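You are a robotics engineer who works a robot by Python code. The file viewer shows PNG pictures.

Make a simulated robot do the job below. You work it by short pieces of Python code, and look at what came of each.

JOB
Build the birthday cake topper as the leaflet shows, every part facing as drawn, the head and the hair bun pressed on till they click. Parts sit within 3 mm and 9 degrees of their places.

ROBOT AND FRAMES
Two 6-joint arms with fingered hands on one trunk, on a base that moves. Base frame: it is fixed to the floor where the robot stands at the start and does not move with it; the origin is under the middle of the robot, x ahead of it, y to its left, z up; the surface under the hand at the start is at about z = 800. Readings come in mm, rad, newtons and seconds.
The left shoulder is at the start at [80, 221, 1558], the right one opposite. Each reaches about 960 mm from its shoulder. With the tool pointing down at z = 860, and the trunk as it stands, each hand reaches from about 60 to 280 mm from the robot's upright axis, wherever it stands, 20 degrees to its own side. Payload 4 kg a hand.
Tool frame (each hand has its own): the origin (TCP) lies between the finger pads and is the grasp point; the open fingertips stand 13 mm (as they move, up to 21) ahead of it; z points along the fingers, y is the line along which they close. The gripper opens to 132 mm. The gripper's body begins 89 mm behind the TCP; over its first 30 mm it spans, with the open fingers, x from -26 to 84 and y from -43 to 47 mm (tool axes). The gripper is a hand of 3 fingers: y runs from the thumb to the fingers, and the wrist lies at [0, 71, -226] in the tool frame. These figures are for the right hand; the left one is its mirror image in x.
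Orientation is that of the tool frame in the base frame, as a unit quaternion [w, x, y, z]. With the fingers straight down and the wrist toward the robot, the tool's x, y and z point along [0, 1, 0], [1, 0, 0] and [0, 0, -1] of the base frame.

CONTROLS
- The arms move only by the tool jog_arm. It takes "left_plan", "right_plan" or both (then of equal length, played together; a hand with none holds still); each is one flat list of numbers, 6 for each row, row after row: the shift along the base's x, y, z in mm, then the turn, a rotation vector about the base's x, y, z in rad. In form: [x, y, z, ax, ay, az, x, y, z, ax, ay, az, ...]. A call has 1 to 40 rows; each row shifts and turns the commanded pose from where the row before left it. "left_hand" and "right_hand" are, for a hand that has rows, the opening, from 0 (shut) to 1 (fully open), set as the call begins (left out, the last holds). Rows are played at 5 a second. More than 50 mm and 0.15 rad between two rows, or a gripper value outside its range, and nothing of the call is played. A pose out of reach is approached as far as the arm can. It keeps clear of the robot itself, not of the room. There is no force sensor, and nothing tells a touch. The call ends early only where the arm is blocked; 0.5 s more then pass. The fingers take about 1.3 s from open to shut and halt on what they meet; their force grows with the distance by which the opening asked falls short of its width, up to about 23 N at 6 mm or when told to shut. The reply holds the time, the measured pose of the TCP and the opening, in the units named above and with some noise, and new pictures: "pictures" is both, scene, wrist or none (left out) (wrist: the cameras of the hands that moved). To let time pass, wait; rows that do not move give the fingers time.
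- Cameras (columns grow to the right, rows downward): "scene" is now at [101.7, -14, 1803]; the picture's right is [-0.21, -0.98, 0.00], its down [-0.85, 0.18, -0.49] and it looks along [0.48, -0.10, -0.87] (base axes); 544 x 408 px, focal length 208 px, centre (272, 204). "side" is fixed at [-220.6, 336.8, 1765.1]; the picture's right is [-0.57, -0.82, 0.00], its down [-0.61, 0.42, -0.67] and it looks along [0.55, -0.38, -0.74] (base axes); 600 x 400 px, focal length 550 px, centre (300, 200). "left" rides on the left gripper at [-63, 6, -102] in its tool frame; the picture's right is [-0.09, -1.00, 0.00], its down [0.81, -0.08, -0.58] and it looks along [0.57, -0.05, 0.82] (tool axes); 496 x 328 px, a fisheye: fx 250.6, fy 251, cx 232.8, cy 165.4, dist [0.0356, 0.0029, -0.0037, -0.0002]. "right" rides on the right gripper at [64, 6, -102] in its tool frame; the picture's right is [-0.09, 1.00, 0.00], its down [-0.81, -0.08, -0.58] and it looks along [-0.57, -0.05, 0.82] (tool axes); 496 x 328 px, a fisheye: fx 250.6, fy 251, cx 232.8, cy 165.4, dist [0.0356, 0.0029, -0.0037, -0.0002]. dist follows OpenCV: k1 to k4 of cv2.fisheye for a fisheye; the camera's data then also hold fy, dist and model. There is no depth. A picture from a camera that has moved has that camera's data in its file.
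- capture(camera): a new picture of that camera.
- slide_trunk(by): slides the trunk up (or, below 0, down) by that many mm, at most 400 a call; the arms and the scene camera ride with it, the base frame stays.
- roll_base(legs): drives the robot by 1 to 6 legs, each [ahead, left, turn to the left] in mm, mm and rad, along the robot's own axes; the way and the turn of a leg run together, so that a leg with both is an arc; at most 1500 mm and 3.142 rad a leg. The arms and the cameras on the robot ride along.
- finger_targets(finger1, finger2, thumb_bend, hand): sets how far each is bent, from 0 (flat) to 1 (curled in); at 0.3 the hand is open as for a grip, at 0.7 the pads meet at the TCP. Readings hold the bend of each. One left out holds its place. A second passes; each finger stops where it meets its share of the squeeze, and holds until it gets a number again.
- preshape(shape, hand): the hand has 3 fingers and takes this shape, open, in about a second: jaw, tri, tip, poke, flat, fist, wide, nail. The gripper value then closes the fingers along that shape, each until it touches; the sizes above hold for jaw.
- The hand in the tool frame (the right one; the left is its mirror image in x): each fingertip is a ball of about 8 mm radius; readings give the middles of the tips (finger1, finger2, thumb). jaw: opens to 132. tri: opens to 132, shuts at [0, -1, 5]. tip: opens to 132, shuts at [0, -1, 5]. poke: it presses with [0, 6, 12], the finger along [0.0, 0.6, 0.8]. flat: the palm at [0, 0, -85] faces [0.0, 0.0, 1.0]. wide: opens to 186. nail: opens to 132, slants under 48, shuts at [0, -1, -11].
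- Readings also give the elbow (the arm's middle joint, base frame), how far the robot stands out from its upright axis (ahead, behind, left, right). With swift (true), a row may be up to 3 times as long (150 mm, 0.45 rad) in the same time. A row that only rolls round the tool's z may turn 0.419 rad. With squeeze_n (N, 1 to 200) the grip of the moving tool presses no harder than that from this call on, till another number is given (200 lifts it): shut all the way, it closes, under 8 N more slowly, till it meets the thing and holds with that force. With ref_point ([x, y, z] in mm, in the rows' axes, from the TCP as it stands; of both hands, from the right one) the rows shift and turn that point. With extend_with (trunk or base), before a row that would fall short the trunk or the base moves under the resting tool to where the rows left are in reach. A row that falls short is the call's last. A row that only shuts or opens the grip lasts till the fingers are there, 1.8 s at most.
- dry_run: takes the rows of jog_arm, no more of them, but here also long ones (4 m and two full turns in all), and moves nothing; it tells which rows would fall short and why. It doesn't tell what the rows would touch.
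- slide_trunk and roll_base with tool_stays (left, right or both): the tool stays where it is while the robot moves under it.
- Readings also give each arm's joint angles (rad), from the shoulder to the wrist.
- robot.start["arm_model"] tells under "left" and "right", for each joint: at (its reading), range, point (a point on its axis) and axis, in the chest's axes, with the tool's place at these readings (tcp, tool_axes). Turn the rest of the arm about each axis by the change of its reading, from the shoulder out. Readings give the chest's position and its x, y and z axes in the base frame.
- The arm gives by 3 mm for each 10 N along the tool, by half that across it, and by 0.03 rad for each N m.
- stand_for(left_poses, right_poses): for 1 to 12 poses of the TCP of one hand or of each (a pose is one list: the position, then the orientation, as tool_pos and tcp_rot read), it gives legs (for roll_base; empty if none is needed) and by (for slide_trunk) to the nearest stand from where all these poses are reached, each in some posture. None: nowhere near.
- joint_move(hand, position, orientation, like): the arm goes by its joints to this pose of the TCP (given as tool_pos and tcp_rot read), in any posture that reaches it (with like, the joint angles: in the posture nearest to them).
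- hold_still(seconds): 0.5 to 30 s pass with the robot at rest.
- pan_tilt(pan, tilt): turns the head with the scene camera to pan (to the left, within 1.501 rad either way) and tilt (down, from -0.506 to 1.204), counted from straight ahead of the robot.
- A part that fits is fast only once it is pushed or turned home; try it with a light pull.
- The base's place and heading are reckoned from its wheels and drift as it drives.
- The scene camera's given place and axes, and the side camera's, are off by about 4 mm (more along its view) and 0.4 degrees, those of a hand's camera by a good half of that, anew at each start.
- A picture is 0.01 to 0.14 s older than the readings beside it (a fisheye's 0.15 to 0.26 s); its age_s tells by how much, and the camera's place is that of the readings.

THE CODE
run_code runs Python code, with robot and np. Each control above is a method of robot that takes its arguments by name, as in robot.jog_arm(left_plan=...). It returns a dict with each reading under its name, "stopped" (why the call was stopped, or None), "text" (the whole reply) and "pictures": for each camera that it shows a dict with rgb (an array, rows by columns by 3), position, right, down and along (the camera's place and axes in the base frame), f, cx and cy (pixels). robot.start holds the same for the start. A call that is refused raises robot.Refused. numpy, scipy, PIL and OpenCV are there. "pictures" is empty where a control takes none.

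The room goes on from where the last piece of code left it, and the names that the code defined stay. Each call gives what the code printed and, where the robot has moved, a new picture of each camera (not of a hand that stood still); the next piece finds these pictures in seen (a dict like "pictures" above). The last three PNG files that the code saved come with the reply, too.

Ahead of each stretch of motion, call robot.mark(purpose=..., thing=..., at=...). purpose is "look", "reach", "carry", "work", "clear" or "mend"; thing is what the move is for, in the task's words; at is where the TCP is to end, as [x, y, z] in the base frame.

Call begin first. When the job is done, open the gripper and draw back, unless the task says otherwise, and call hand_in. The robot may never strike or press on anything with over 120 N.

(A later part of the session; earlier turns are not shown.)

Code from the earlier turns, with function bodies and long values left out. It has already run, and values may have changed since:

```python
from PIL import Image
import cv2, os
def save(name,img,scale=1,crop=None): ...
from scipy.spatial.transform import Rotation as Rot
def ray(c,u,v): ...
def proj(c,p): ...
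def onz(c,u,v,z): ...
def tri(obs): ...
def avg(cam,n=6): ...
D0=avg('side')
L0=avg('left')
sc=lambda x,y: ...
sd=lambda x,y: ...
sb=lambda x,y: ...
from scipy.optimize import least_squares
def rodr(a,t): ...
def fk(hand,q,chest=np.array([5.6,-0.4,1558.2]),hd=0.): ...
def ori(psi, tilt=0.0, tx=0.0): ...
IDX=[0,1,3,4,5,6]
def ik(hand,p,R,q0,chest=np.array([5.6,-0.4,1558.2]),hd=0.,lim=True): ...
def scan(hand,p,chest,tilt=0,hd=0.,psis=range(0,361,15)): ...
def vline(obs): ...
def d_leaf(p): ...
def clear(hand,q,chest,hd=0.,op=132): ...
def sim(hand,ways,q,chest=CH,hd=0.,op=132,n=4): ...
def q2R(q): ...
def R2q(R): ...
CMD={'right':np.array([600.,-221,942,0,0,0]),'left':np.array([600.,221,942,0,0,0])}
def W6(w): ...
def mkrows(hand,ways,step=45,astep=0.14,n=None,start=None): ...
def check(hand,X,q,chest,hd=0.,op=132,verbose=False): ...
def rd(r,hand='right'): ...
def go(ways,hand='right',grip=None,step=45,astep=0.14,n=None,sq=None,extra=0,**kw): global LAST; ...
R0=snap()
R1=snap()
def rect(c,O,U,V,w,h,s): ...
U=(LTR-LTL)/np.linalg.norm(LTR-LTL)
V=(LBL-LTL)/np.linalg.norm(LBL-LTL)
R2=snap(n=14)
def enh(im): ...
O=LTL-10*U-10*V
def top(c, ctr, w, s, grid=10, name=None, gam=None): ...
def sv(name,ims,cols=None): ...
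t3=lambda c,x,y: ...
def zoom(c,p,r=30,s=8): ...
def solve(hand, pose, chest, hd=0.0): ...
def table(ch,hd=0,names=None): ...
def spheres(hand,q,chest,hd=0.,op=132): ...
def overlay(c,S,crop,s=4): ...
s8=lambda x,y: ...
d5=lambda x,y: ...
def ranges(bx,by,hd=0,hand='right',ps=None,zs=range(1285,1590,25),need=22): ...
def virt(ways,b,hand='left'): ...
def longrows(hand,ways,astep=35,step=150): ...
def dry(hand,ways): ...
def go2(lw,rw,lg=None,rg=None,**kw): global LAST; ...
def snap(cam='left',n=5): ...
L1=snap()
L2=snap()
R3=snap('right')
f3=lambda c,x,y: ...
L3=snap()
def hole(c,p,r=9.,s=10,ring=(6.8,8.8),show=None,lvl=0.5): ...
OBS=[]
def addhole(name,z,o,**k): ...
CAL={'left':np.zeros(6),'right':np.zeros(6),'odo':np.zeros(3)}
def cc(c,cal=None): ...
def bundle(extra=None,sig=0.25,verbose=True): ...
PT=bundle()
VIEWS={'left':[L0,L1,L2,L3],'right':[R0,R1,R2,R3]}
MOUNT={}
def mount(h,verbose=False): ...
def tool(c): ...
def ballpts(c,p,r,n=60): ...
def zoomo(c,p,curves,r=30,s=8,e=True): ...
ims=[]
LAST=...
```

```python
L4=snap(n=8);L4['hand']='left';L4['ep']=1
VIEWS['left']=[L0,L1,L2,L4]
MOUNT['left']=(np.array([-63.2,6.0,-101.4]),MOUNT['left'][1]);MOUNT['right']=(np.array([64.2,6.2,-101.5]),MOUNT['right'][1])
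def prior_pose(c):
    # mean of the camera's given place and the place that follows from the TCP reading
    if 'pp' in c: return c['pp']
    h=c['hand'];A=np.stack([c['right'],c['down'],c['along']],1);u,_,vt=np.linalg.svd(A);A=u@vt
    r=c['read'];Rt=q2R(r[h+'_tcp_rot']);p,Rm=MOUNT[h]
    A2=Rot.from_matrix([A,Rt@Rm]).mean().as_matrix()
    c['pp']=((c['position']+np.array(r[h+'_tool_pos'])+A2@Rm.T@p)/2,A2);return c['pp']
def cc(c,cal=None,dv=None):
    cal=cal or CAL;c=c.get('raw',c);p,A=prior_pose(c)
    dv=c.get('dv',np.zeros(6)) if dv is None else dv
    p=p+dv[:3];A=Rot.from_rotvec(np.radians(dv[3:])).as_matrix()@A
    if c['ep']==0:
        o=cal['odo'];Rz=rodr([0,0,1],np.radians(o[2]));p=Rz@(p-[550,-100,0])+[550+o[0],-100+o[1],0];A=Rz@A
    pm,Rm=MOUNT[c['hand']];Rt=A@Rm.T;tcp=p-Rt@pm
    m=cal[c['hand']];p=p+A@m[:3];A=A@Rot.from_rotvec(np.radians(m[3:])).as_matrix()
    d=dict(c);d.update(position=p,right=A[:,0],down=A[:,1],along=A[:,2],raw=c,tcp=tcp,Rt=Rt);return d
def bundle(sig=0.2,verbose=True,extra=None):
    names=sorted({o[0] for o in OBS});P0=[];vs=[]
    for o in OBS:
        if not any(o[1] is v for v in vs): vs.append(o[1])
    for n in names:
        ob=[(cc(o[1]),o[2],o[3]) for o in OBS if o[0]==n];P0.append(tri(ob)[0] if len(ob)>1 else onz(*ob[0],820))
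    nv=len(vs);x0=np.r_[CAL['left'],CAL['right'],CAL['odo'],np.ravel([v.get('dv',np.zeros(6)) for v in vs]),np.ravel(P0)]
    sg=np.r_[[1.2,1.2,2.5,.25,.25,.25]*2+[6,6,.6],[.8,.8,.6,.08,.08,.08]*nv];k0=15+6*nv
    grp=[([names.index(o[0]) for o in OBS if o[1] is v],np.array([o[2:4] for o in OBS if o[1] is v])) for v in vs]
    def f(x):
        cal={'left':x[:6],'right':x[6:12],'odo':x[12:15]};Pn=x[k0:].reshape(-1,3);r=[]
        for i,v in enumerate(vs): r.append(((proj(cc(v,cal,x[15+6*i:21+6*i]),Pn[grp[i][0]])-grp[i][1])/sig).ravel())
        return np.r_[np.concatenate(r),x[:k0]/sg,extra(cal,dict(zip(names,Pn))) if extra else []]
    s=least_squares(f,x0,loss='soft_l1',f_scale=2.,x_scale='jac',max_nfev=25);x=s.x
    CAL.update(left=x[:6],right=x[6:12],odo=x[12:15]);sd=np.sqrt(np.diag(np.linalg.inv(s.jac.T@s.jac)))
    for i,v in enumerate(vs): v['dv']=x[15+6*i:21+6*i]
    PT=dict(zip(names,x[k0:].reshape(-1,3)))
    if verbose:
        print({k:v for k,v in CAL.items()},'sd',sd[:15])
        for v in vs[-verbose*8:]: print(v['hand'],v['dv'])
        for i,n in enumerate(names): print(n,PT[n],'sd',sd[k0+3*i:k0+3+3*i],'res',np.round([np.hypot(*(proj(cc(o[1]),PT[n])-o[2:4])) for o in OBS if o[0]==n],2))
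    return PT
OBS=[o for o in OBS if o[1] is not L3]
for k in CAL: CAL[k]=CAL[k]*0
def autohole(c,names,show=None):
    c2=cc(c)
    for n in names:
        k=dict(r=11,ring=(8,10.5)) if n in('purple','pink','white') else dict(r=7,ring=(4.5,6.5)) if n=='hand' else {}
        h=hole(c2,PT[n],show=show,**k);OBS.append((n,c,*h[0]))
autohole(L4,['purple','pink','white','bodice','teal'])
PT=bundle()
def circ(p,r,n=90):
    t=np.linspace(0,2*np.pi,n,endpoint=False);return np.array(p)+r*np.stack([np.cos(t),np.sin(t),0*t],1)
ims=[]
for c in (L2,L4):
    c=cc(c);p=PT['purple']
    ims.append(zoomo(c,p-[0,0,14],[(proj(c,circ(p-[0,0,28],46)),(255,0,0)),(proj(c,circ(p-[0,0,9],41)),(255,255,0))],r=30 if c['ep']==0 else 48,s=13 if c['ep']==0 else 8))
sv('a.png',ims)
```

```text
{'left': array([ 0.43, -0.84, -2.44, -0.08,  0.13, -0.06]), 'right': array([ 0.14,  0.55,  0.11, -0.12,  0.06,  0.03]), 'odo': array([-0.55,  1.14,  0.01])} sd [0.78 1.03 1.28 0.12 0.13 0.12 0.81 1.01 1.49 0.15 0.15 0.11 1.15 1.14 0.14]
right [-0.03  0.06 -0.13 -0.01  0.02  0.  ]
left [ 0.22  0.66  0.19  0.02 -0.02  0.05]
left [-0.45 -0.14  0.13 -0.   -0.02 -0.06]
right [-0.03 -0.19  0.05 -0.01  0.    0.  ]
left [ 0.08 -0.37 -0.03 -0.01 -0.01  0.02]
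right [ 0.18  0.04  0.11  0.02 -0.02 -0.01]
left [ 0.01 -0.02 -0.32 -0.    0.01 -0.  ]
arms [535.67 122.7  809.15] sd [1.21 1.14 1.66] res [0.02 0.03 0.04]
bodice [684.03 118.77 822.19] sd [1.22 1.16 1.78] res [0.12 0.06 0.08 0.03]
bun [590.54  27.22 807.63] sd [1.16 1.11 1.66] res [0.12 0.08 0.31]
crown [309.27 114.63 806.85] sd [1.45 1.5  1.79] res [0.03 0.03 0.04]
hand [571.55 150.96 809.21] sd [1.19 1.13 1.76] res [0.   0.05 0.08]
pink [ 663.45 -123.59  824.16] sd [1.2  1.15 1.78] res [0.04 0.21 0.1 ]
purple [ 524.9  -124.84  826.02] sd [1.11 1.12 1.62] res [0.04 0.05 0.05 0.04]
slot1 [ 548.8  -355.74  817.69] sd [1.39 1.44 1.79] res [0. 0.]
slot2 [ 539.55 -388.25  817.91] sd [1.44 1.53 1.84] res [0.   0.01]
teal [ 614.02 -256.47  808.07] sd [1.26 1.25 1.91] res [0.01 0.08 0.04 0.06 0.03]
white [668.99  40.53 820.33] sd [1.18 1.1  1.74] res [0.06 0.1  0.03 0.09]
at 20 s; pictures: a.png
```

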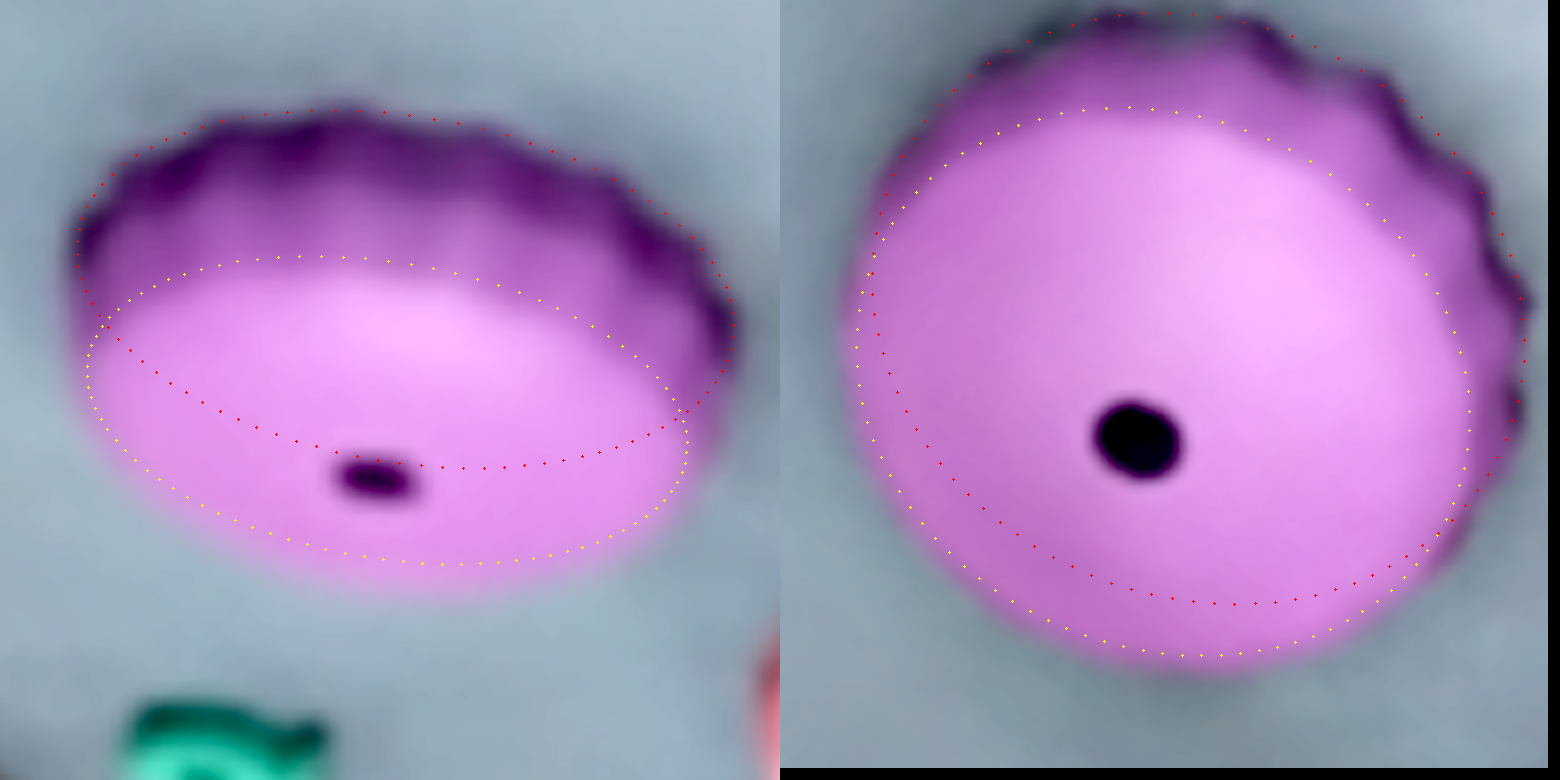

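```python
HD=-0.067
def chest(): return np.array(LAST['chest position'])
_sph=spheres
def spheres(hand,q,chest,hd=0.,op=132):
    S=_sph(hand,q,chest,hd,op);P_,R_,_,_=fk(hand,q,chest,hd)
    for i,p in zip((-3,-2,-1),[(12,64,-45),(-12,64,-45),(0,-64,-45)]): S[i,:3]=P_+R_@np.array(p,float);S[i,3]=14
    return S
for z in (1557,1530,1500):
  for s in (-200,-185,-170,-155,-140):
    ch=np.array([203,-129,z]);o=[]
    for p in [(614,-392,843,s,-19),(614,-392,985,s,-19),(525,-125,823,s,-19)]:
        q,e,m,j=solve('left',p,ch,HD);o.append((round(e),round(m,2),j,clear('left',q,ch,HD,110)[[0,2]].tolist()))
    print(z,s,o)
```

```text
1557 -200 [(0, np.float64(0.44), 3, [24.0, 60.0]), (0, np.float64(-1.33), 3, [24.0, 160.0]), (0, np.float64(0.01), 6, [129.0, 103.0])]
1557 -185 [(0, np.float64(0.45), 3, [25.0, 52.0]), (0, np.float64(0.94), 0, [25.0, 81.0]), (0, np.float64(0.79), 6, [130.0, 79.0])]
1557 -170 [(0, np.float64(0.4), 3, [30.0, 49.0]), (0, np.float64(0.83), 5, [30.0, 77.0]), (0, np.float64(0.8), 1, [136.0, 54.0])]
1557 -155 [(0, np.float64(0.28), 3, [36.0, 58.0]), (0, np.float64(-1.25), 3, [36.0, 141.0]), (0, np.float64(0.82), 1, [141.0, 28.0])]
1557 -140 [(0, np.float64(-0.02), 3, [46.0, 68.0]), (0, np.float64(0.48), 5, [46.0, 78.0]), (0, np.float64(0.85), 5, [151.0, 3.0])]
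1530 -200 [(0, np.float64(0.6), 3, [24.0, 41.0]), (0, np.float64(0.62), 6, [24.0, 69.0]), (0, np.float64(0.05), 6, [129.0, 103.0])]
1530 -185 [(0, np.float64(0.61), 3, [25.0, 31.0]), (0, np.float64(0.91), 5, [25.0, 63.0]), (0, np.float64(0.74), 6, [130.0, 79.0])]
1530 -170 [(0, np.float64(0.57), 3, [30.0, 26.0]), (0, np.float64(0.77), 5, [30.0, 58.0]), (0, np.float64(0.77), 1, [136.0, 54.0])]
1530 -155 [(0, np.float64(0.49), 3, [36.0, 28.0]), (0, np.float64(0.6), 5, [36.0, 56.0]), (0, np.float64(0.79), 1, [141.0, 28.0])]
1530 -140 [(0, np.float64(0.33), 3, [46.0, 42.0]), (0, np.float64(0.43), 5, [46.0, 56.0]), (0, np.float64(0.8), 5, [151.0, 3.0])]
1500 -200 [(0, np.float64(0.71), 6, [24.0, 26.0]), (0, np.float64(0.6), 6, [24.0, 51.0]), (0, np.float64(0.08), 6, [129.0, 103.0])]
1500 -185 [(0, np.float64(0.76), 3, [25.0, 15.0]), (0, np.float64(0.83), 5, [25.0, 44.0]), (0, np.float64(0.7), 6, [130.0, 79.0])]
1500 -170 [(0, np.float64(0.72), 3, [30.0, 6.0]), (0, np.float64(0.7), 5, [30.0, 38.0]), (0, np.float64(0.74), 1, [136.0, 54.0])]
1500 -155 [(0, np.float64(0.65), 3, [36.0, 3.0]), (0, np.float64(0.53), 5, [36.0, 34.0]), (0, np.float64(0.76), 1, [142.0, 28.0])]
1500 -140 [(0, np.float64(0.53), 3, [46.0, 11.0]), (0, np.float64(0.36), 5, [46.0, 32.0]), (0, np.float64(0.74), 5, [151.0, 3.0])]
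at 20 s; pictures: none, as the robot has not moved
```

```python
CMD['left']=W6((538.9,-37.0,945.5,-130+np.degrees(HD),-10))
def plan(hand,ways,op=100,step=45,astep=0.14,verbose=False):
    rows,X=mkrows(hand,ways,step,astep)
    q,c,e=check(hand,X,np.array(LAST[hand+'_joint angles']),chest(),HD,op,verbose)
    t=robot.dry_run(**{hand+'_plan':rows.ravel().tolist()})['text'].split('\n')[0] if len(rows)<=40 else 'too long'
    print(len(rows),'rows; clear',c,'err',e,'q',q[IDX],'|',t[:260]);return t.startswith('every') and c.min()>8
def look(hand='left',wait=0.5,n=6):
    global LAST
    if wait: LAST=robot.hold_still(seconds=wait)
    c=snap(hand,n);c['hand']=hand;c['ep']=1;VIEWS[hand].append(c)
    d=cc(c);print('look',d['tcp'],'d',d['tcp']-CMD[hand][:3],'drot',np.degrees(Rot.from_matrix(d['Rt']@ori(*CMD[hand][3:]).T).as_rotvec()),'open',LAST[hand+'_opening'],'tips',LAST[hand+'_fingertips'],'chest z',LAST['chest position'][2])
    return c
def show(name,c,s=3):
    save(name,c['rgb'][::-1,::-1],s)
ZT=798.
Rg=ori(-170,-21);g=np.r_[PT['purple'][:2],ZT+14.0]-Rg@[0,0,5];print(g)
w=[(g[0],g[1]+4,880,-168,-21),(*g,-170,-21)]
if plan('left',w):
    robot.mark(purpose='reach',thing='purple skirt',at=g.round().tolist())
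    go(w,'left',grip=0.86,step=30)
    L5=look();show('a.png',L5)
```

```text
[ 524.59 -123.08  816.67]
9 rows; clear [137. 465.  60.] err 0.1 q [-0.7  -0.36  1.53 -0.69 -0.59 -1.61] | every row is in reach
t 23.0 stop None pos [524.1, -123.9, 818.9] dpos [-0.49 -0.82  2.23] drot [ 0.15  0.05 -0.44] open 113.7 chest [201.5, -129.2, 1557.5] q [-0.7  -0.37  1.55 -0.68 -0.6  -1.61]
look [ 524.8  -123.89  818.58] d [ 0.2  -0.81  1.91] drot [ 0.17  0.11 -0.39] open 113.7 tips [[-12.2, 65.4, 5.3], [11.7, 65.0, 5.0], [0.2, -65.7, 3.4]] chest z 1557.5
at 24 s; pictures: scene, left, side, a.png
```

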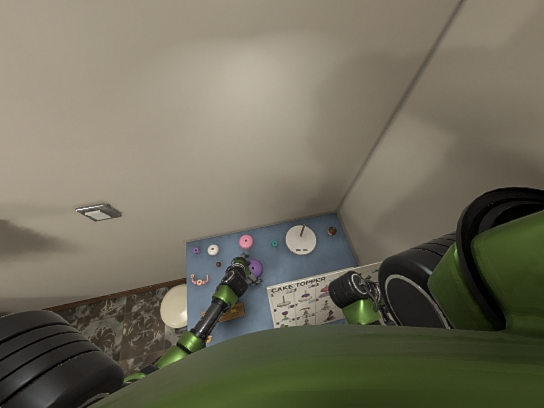

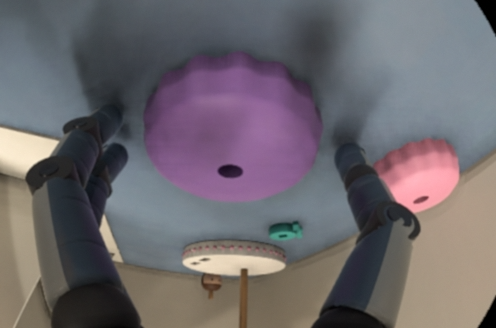

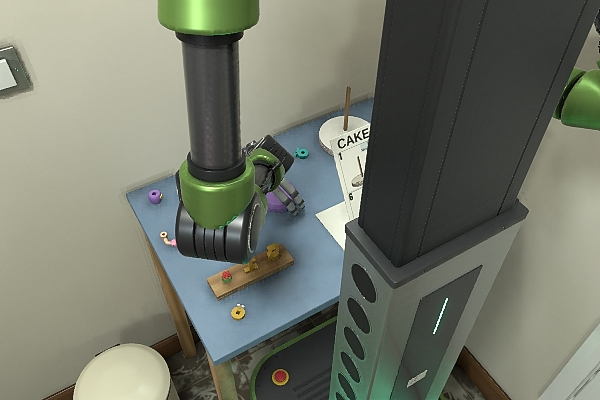

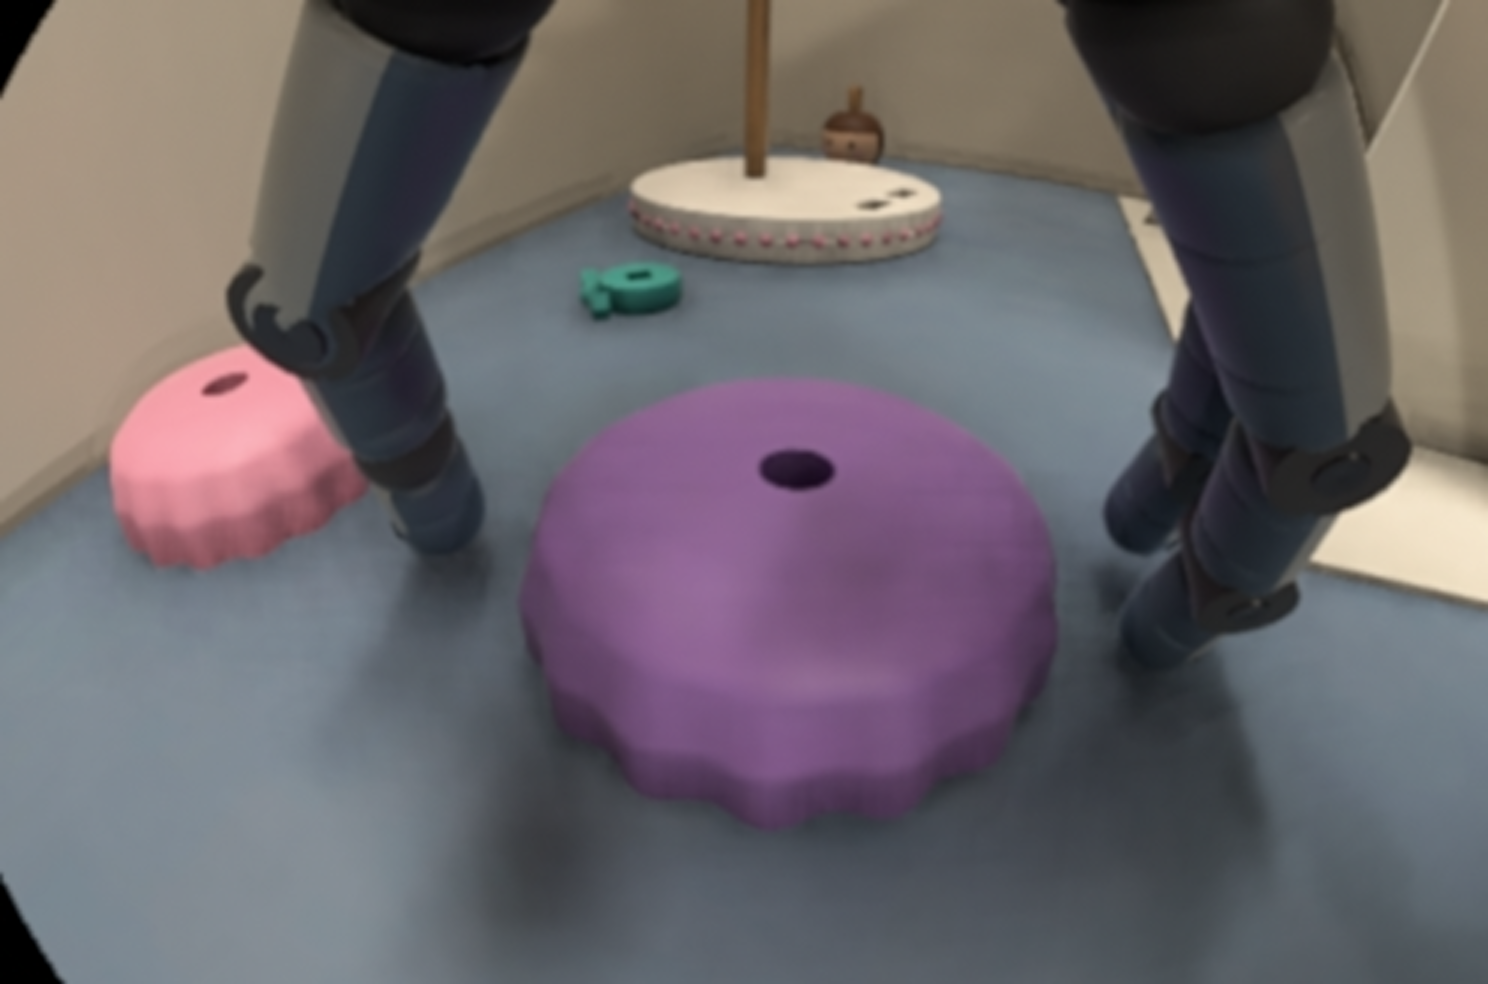

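```python
sh=[];autohole(L5,['purple','pink','teal'],sh)
OBS.append(('slot1',*f3(L5,872,204)));OBS.append(('slot2',*f3(L5,902,192)))
PT=bundle()
c=cc(L5);p=PT['purple'];print(c['tcp'],'tips',np.array([c['tcp']+c['Rt']@t for t in L5['read']['left_fingertips']]))
cur=[(proj(c,circ(p-[0,0,28],46)),(255,0,0)),(proj(c,circ(p-[0,0,7],41)),(255,255,0))]+[(proj(c,ballpts(c,c['tcp']+c['Rt']@t,8)),(0,255,0)) for t in L5['read']['left_fingertips']]
im=zoomo(c,p-[0,0,14],cur,r=150,s=5)
sv('a.png',[im[250:1250]]);sv('b.png',sh)
```

```text
{'left': array([ 0.27, -0.93, -2.9 , -0.12,  0.13, -0.06]), 'right': array([ 0.32,  0.74, -0.69, -0.15,  0.  ,  0.02]), 'odo': array([-0.77,  0.59, -0.02])} sd [0.7  1.01 1.2  0.1  0.11 0.1  0.78 1.02 1.31 0.15 0.13 0.1  0.98 1.04 0.12]
right [-0.03  0.2  -0.11 -0.01  0.02  0.01]
left [ 0.31  0.69  0.33  0.01 -0.02  0.06]
left [-0.24 -0.28  0.16 -0.01 -0.02 -0.06]
right [-0.08 -0.21  0.14 -0.02  0.   -0.01]
left [-0.08 -0.37  0.   -0.01  0.    0.02]
right [ 0.12  0.02  0.07  0.01 -0.01 -0.01]
left [-0.01 -0.61 -0.11 -0.01  0.   -0.03]
left [ 0.02  0.6  -0.5   0.02  0.    0.03]
arms [535.5  122.03 809.75] sd [1.02 1.   1.56] res [0.04 0.02 0.04]
bodice [683.79 118.03 822.88] sd [1.05 1.05 1.66] res [0.12 0.07 0.07 0.05]
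bun [590.27  26.55 808.34] sd [0.95 0.97 1.54] res [0.12 0.08 0.3 ]
crown [309.14 114.09 807.32] sd [1.27 1.31 1.74] res [0.02 0.03 0.02]
hand [571.44 150.27 809.76] sd [1.   1.01 1.66] res [0.01 0.06 0.09]
pink [ 663.03 -124.22  825.  ] sd [0.98 0.99 1.53] res [0.04 0.21 0.07 0.01]
purple [ 524.55 -125.35  826.81] sd [0.85 0.96 1.45] res [0.06 0.09 0.06 0.05 0.03]
slot1 [ 548.19 -356.23  818.59] sd [1.02 1.31 1.59] res [0.02 0.01 0.01]
slot2 [ 538.85 -388.68  818.96] sd [1.06 1.4  1.62] res [0.05 0.02 0.07]
teal [ 613.58 -257.    808.87] sd [0.97 1.11 1.56] res [0.03 0.06 0.03 0.06 0.01 0.03]
white [668.7   39.83 821.07] sd [0.98 0.98 1.6 ] res [0.07 0.1  0.03 0.08]
[ 524.86 -123.26  818.05] tips [[ 458.78 -124.82  808.85]
 [ 462.91 -146.67  817.61]
 [ 589.87 -113.63  814.86]]
at 24 s; pictures: a.png, b.png
```

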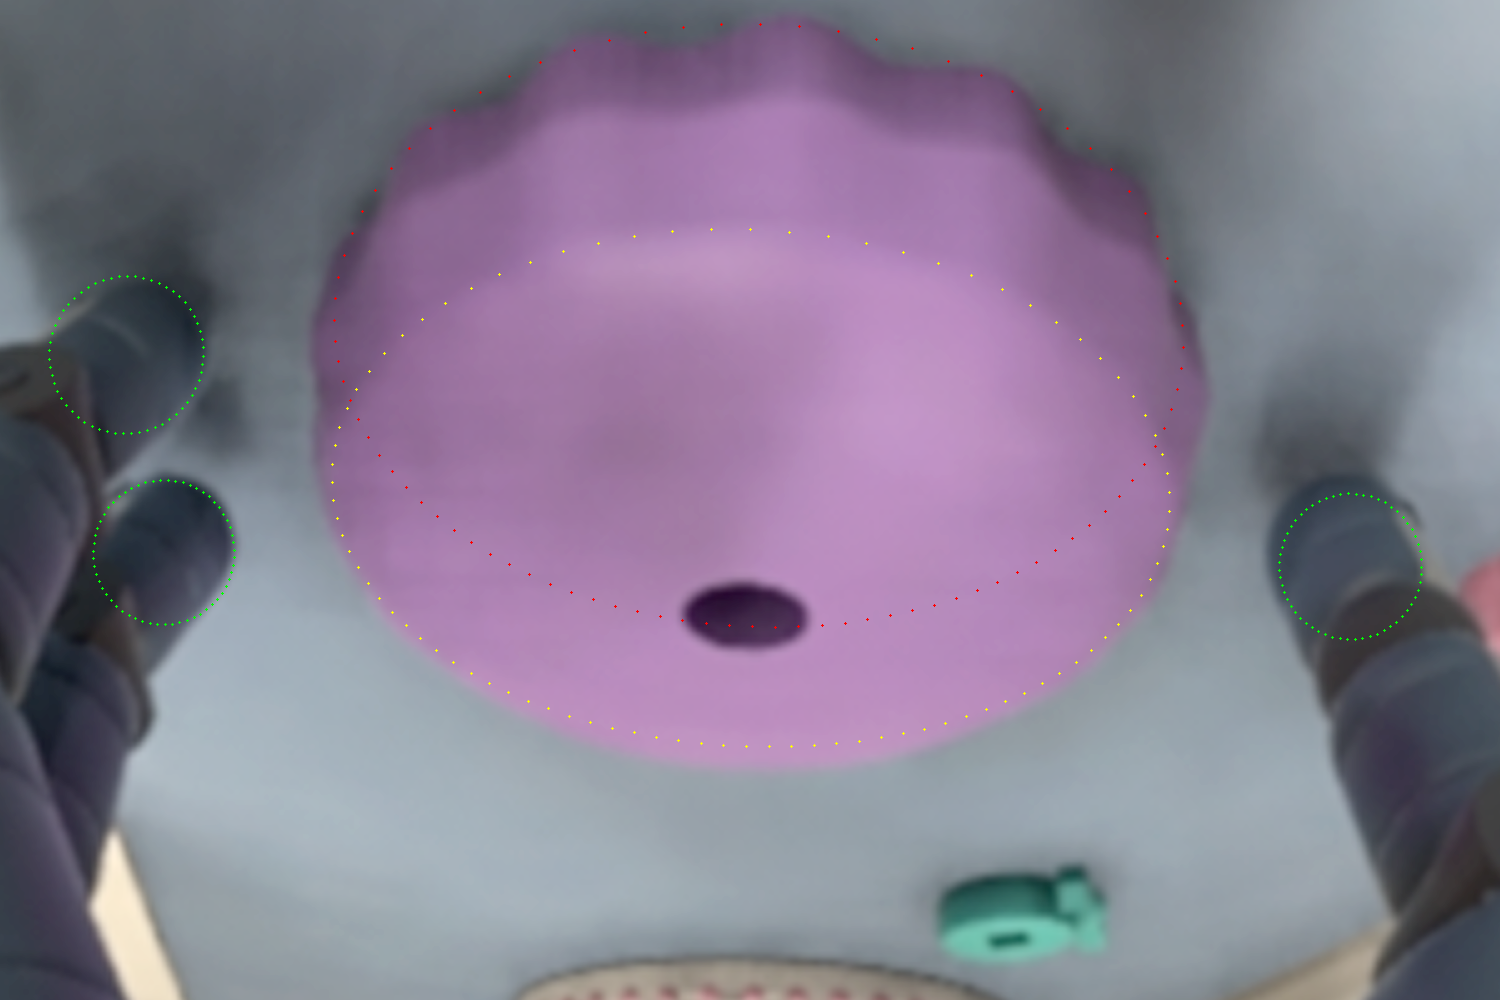

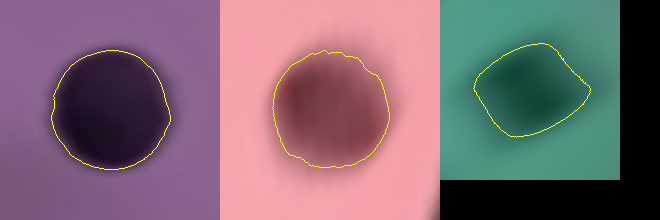

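```python
def grip(hand,v,sq=None,rows=1):
    global LAST
    k={hand+'_plan':[0.]*6*rows,hand+'_hand':float(v)}
    if sq: k['squeeze_n']=sq
    LAST=robot.jog_arm(**k);rd(LAST,hand);print(LAST[hand+'_fingertips'],LAST[hand+'_bend']);return LAST
grip('left',0,12)
L6=look(wait=0);show('a.png',L6)
```

```text
t 25.4 stop None pos [523.7, -124.2, 818.9] dpos [-0.89 -1.12  2.23] drot [ 0.13  0.21 -0.47] open 82.2 chest [201.3, -129.2, 1557.5] q [-0.7  -0.37  1.55 -0.68 -0.6  -1.61]
[[-12.0, 48.5, 4.7], [11.6, 47.3, 5.5], [-0.1, -51.9, 3.9]] [0.45, 0.46, 0.44]
look [ 524.47 -123.95  818.72] d [-0.12 -0.87  2.05] drot [ 0.16  0.21 -0.41] open 82.2 tips [[-12.0, 48.5, 4.7], [11.6, 47.3, 5.5], [-0.1, -51.9, 3.9]] chest z 1557.5
at 25 s; pictures: scene, left, side, a.png
```

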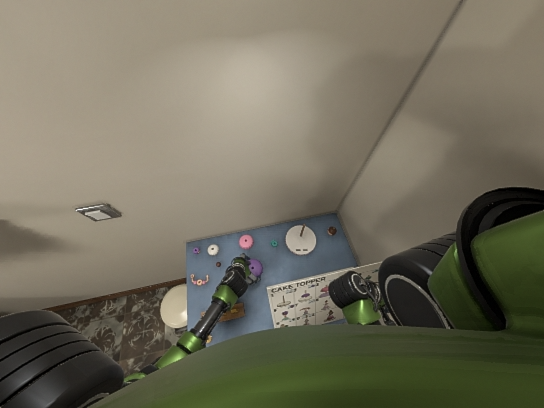

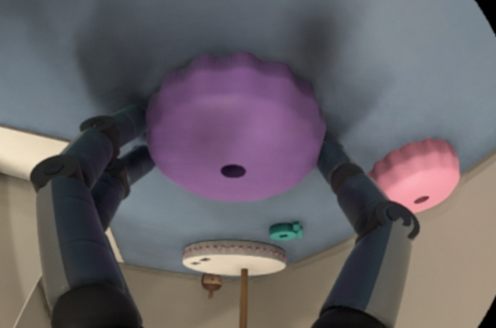

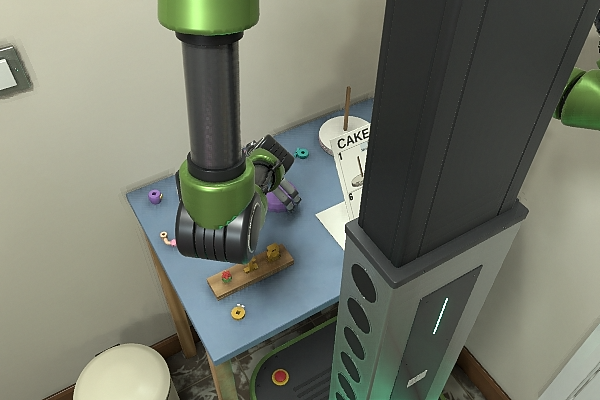

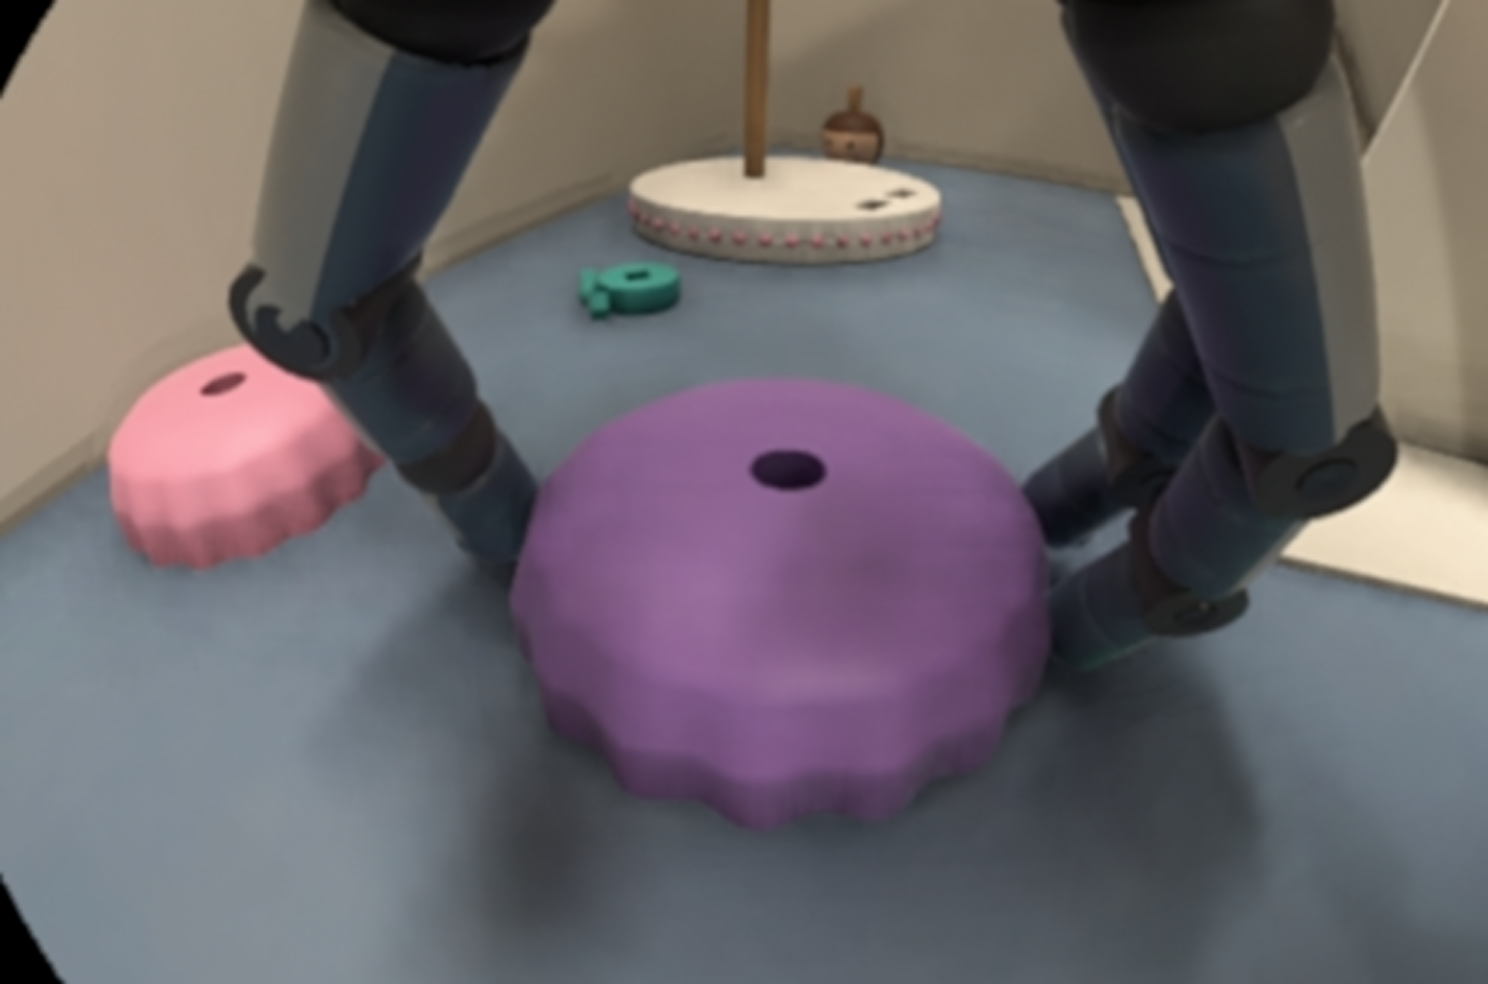

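```python
w=[(526,-126,850,-170,-21),(594,-288,950,-170,-21)]
if plan('left',w):
    robot.mark(purpose='carry',thing='purple skirt',at=[613,-391,838])
    go(w,'left',step=35)
    L7=look(n=8);show('a.png',L7)
    c=cc(L7);sv('b.png',[zoom(c,(613,-392,950),20,18)[::-1,::-1],zoom(cc(R0),(613,-392,950),20,18)[::-1,::-1]])
```

```text
7 rows; clear [ 57. 304.  53.] err 0.0 q [-0.88 -0.01  1.63 -0.56 -1.06 -1.74] | every row is in reach
t 27.4 stop None pos [593.7, -289.1, 949.4] dpos [-0.3 -1.1 -0.6] drot [ 0.38  0.3  -0.56] open 17.5 chest [202.3, -131.5, 1558.3] q [-0.89 -0.02  1.65 -0.56 -1.07 -1.75]
look [ 595.05 -288.77  951.55] d [ 1.05 -0.77  1.55] drot [ 0.2   0.12 -0.38] open 0.0 tips [[-11.4, 5.1, 5.4], [12.6, 3.5, 4.4], [-0.1, -8.5, 3.4]] chest z 1558.9
at 28 s; pictures: scene, left, side, a.png, b.png
```

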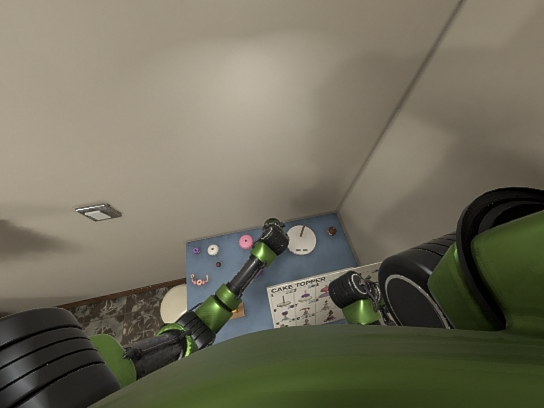

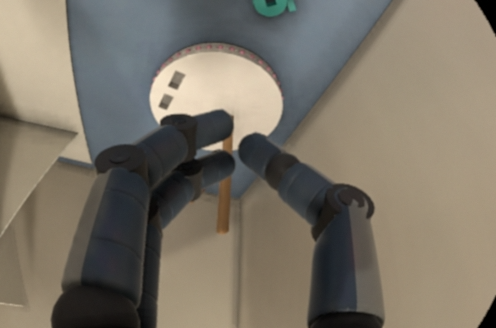

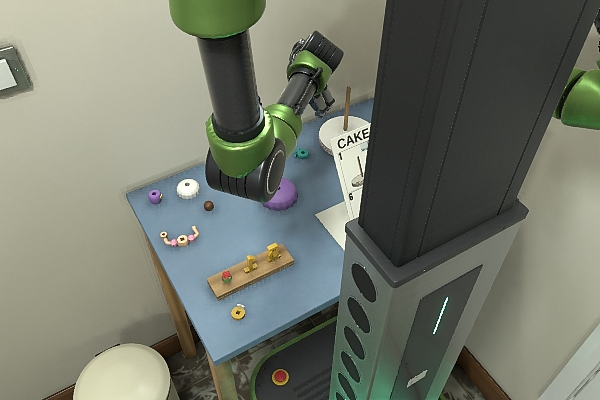

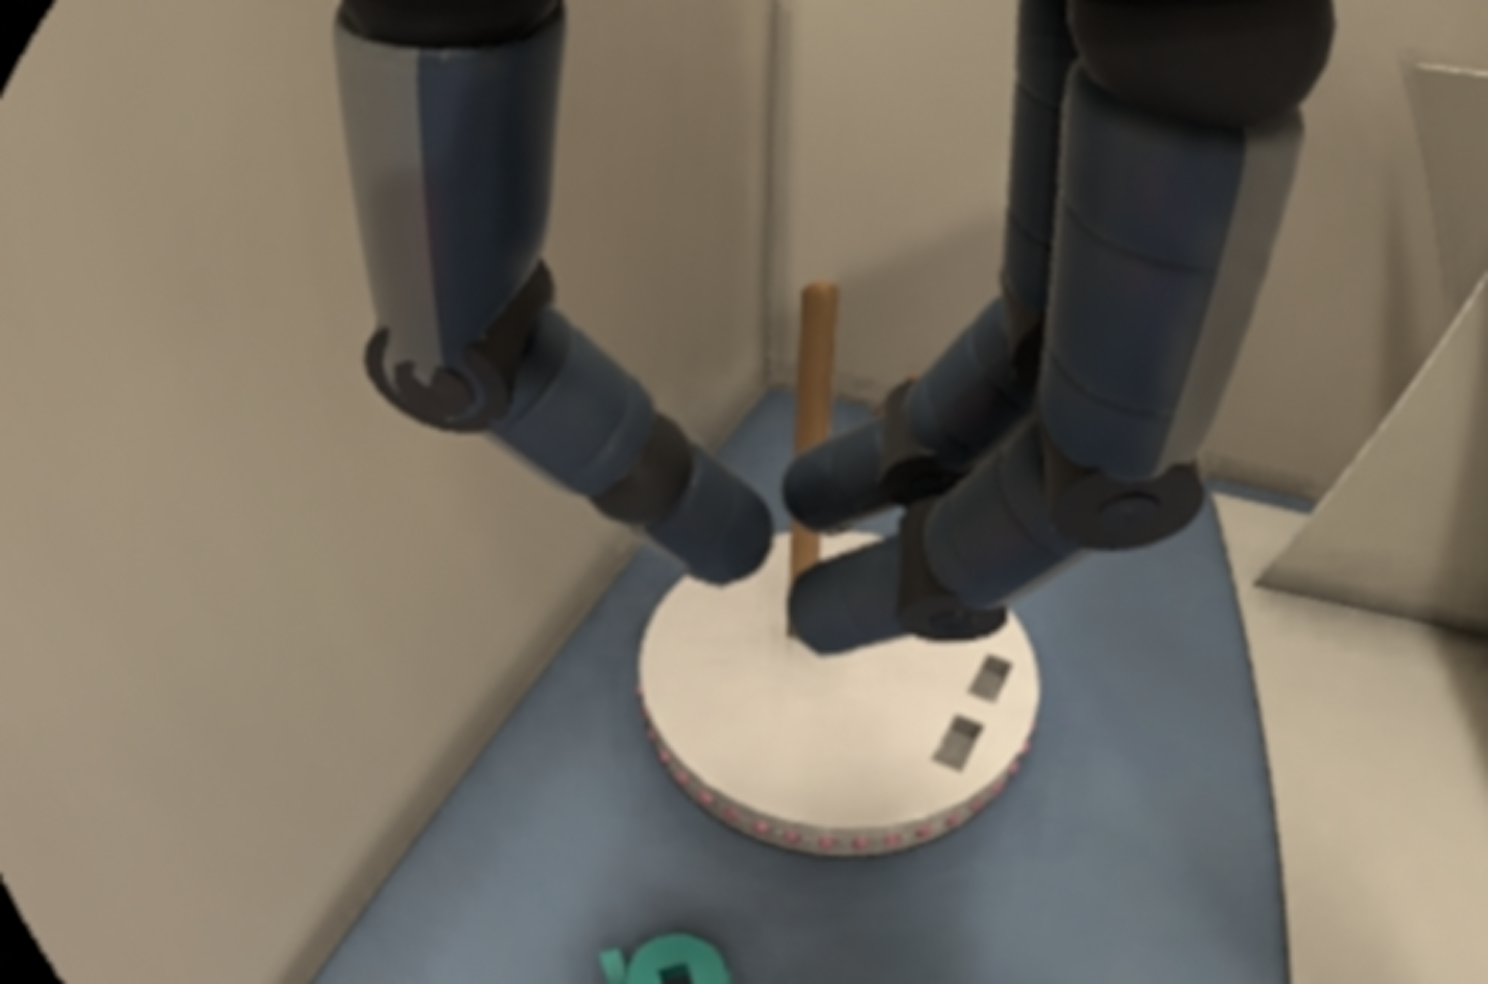

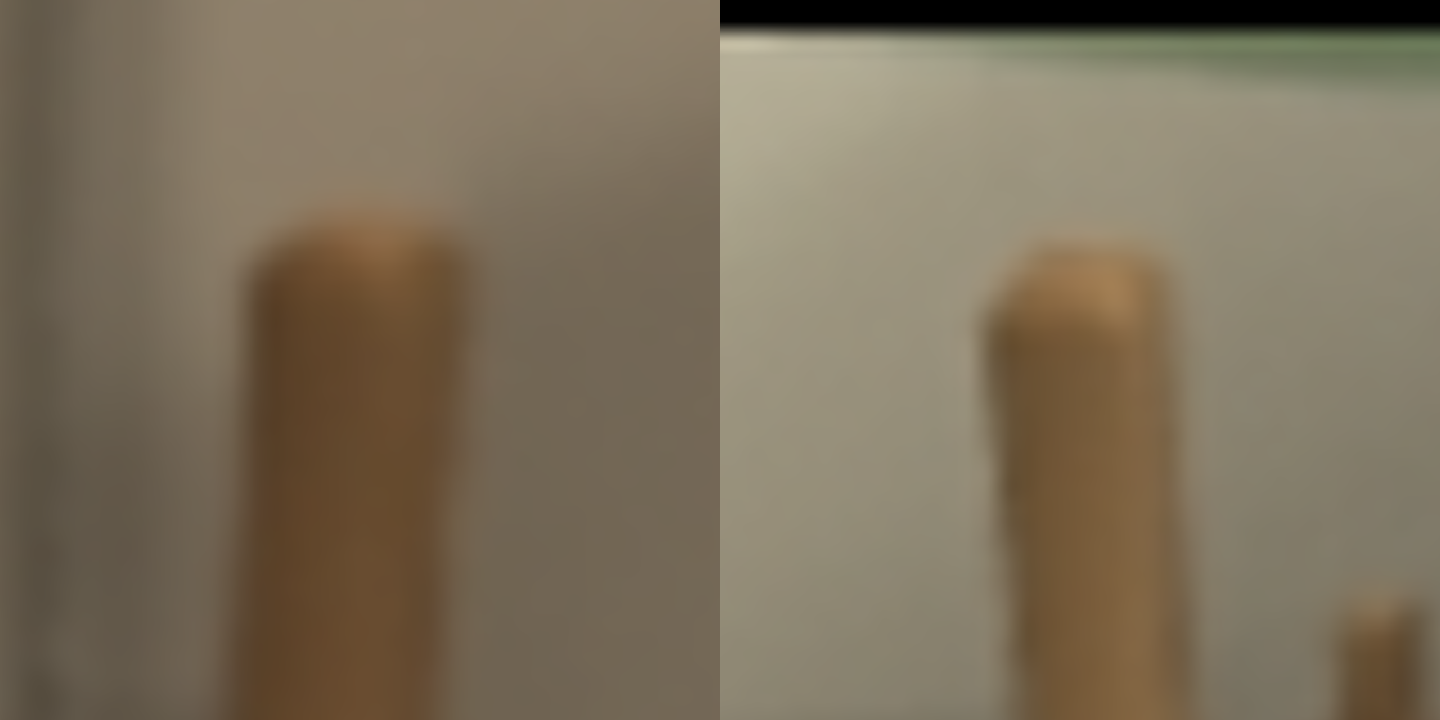

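```python
D5=snap('side',8);S5=snap('scene',8)
sv('a.png',[zoom(D0,(527,-123,815),28,12),zoom(D5,(527,-123,815),28,12)])
c=cc(L5)
sv('b.png',[zoomo(c,PT['pink']-[0,0,12],[],r=50,s=7)[::-1,::-1],zoomo(cc(L2),PT['purple']-[0,0,12],[],r=32,s=11)[::-1,::-1]])
Image.fromarray(enh(rect(snap('right',8),O+265*U+50*V,U,V,100,90,8))).save('c.png')
```

```text
at 28 s; pictures: a.png, b.png, c.png
```

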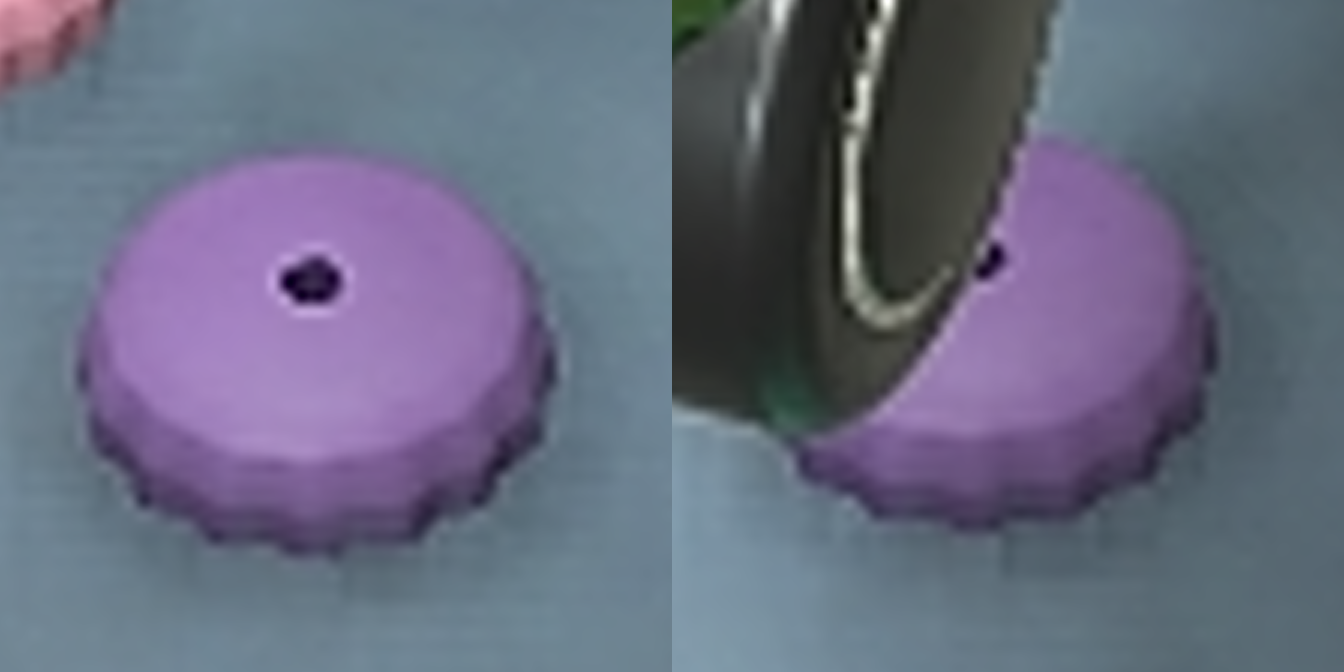

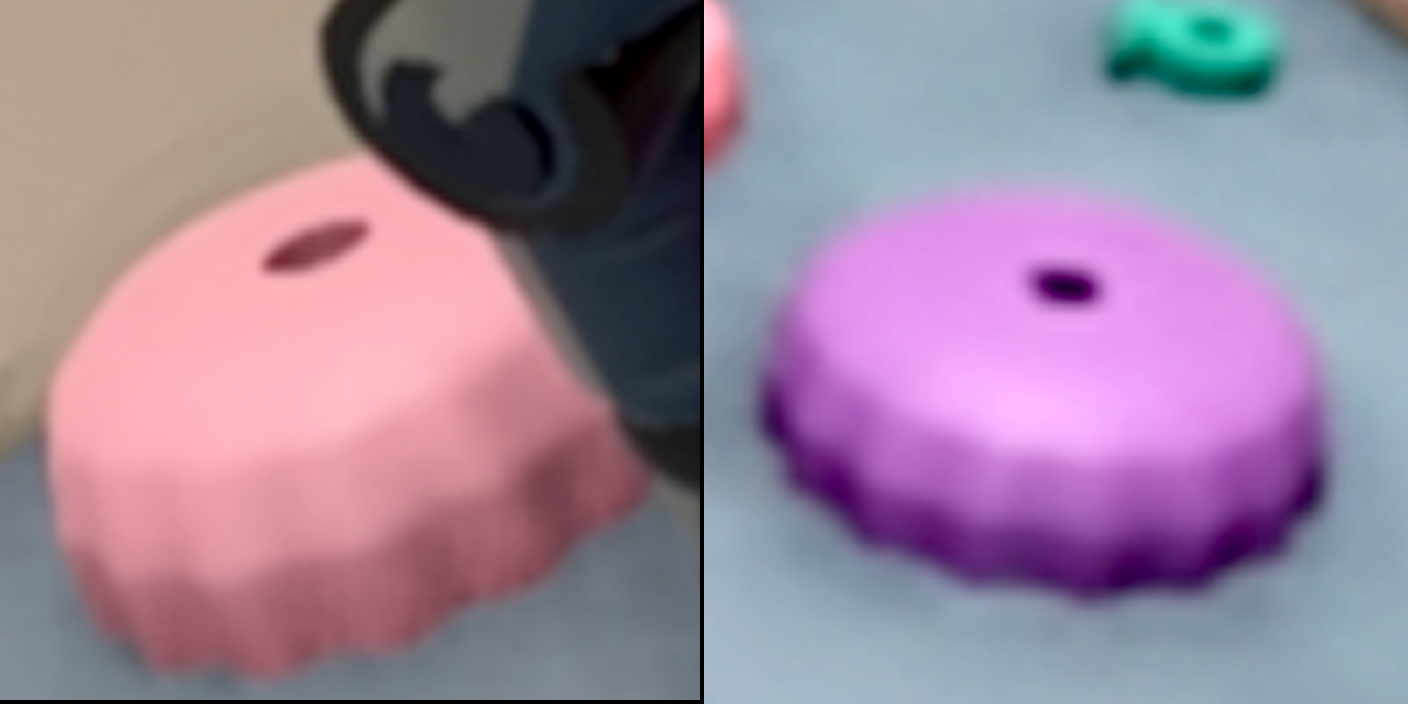

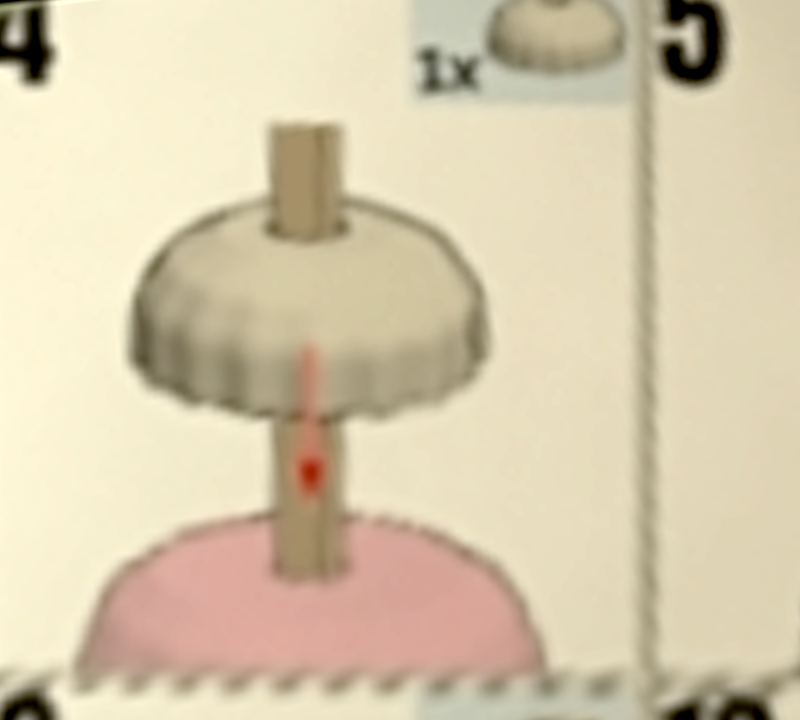

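```python
def scanp(ps,ch=None,op=100,hand='left'):
    ch=chest() if ch is None else np.array(ch,float)
    for p in ps:
        q,e,m,j=solve(hand,p,ch,HD);print(p,'err',round(e),'margin',round(m,2),j,clear(hand,q,ch,HD,op),q[IDX])
scanp([(530,-125,812,s) for s in (-200,-185,-170,-130,-110,-90,-70)])
scanp([(613,-392,z,s) for s in (-200,-180,-160,-140) for z in (874,985)])
print(onz(D5,*(proj(D5,(527,-123,815))+[(985-672)/12-28,262/12-28]),827)-onz(D0,*(proj(D0,(527,-123,815))+[311/12-28,280/12-28]),827))
```

```text
(530, -125, 812, -200) err 0 margin 0.65 6 [128. 445.  38.] [-0.76 -0.26  1.49 -0.5  -0.66 -2.35]
(530, -125, 812, -185) err 0 margin 0.92 1 [126. 436.  24.] [-0.82 -0.23  1.46 -0.67 -0.83 -1.98]
(530, -125, 812, -170) err 0 margin 0.96 1 [128. 418.  17.] [-0.86 -0.19  1.43 -0.73 -1.02 -1.72]
(530, -125, 812, -130) err 0 margin 0.53 5 [152. 378.  18.] [-0.88 -0.06  1.31 -0.67 -1.47 -1.18]
(530, -125, 812, -110) err 0 margin 0.36 5 [160. 367.  33.] [-0.85 -0.    1.24 -0.57 -1.65 -0.93]
(530, -125, 812, -90) err 0 margin 0.23 5 [145. 364.  49.] [-0.8   0.05  1.18 -0.44 -1.78 -0.67]
(530, -125, 812, -70) err 0 margin 0.14 5 [122. 370.  64.] [-0.75  0.09  1.13 -0.27 -1.87 -0.4 ]
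(613, -392, 874, -200) err 0 margin 0.41 3 [ 29. 183.  76.] [-0.99  0.48  0.76 -0.63 -0.79 -2.08]
(613, -392, 985, -200) err 0 margin -1.18 3 [ 29. 183. 155.] [-0.99  1.37 -0.83 -1.62 -0.43 -0.93]
(613, -392, 874, -180) err 0 margin 0.24 3 [ 27. 169.  93.] [-1.02  0.58  0.59 -0.76 -0.96 -1.67]
(613, -392, 985, -180) err 0 margin 0.71 5 [ 27. 169.  89.] [-1.02  0.44  1.16 -0.63 -1.29 -1.97]
(613, -392, 874, -160) err 6 margin -0.04 3 [ 35. 149. 113.] [-1.03  0.74  0.31 -0.79 -1.1  -1.3 ]
(613, -392, 985, -160) err 0 margin -0.96 3 [ 32. 145. 156.] [-1.03  1.3  -0.61 -0.97 -0.88 -0.97]
(613, -392, 874, -140) err 28 margin 0.05 3 [ 58. 144. 121.] [-1.03  0.71  0.4  -0.67 -1.35 -1.12]
(613, -392, 985, -140) err 0 margin -0.8 3 [ 44. 125. 161.] [-1.03  1.24 -0.45 -0.76 -1.13 -0.89]
[ 3.82 -2.96  0.  ]
at 28 s; pictures: none, as the robot has not moved
```

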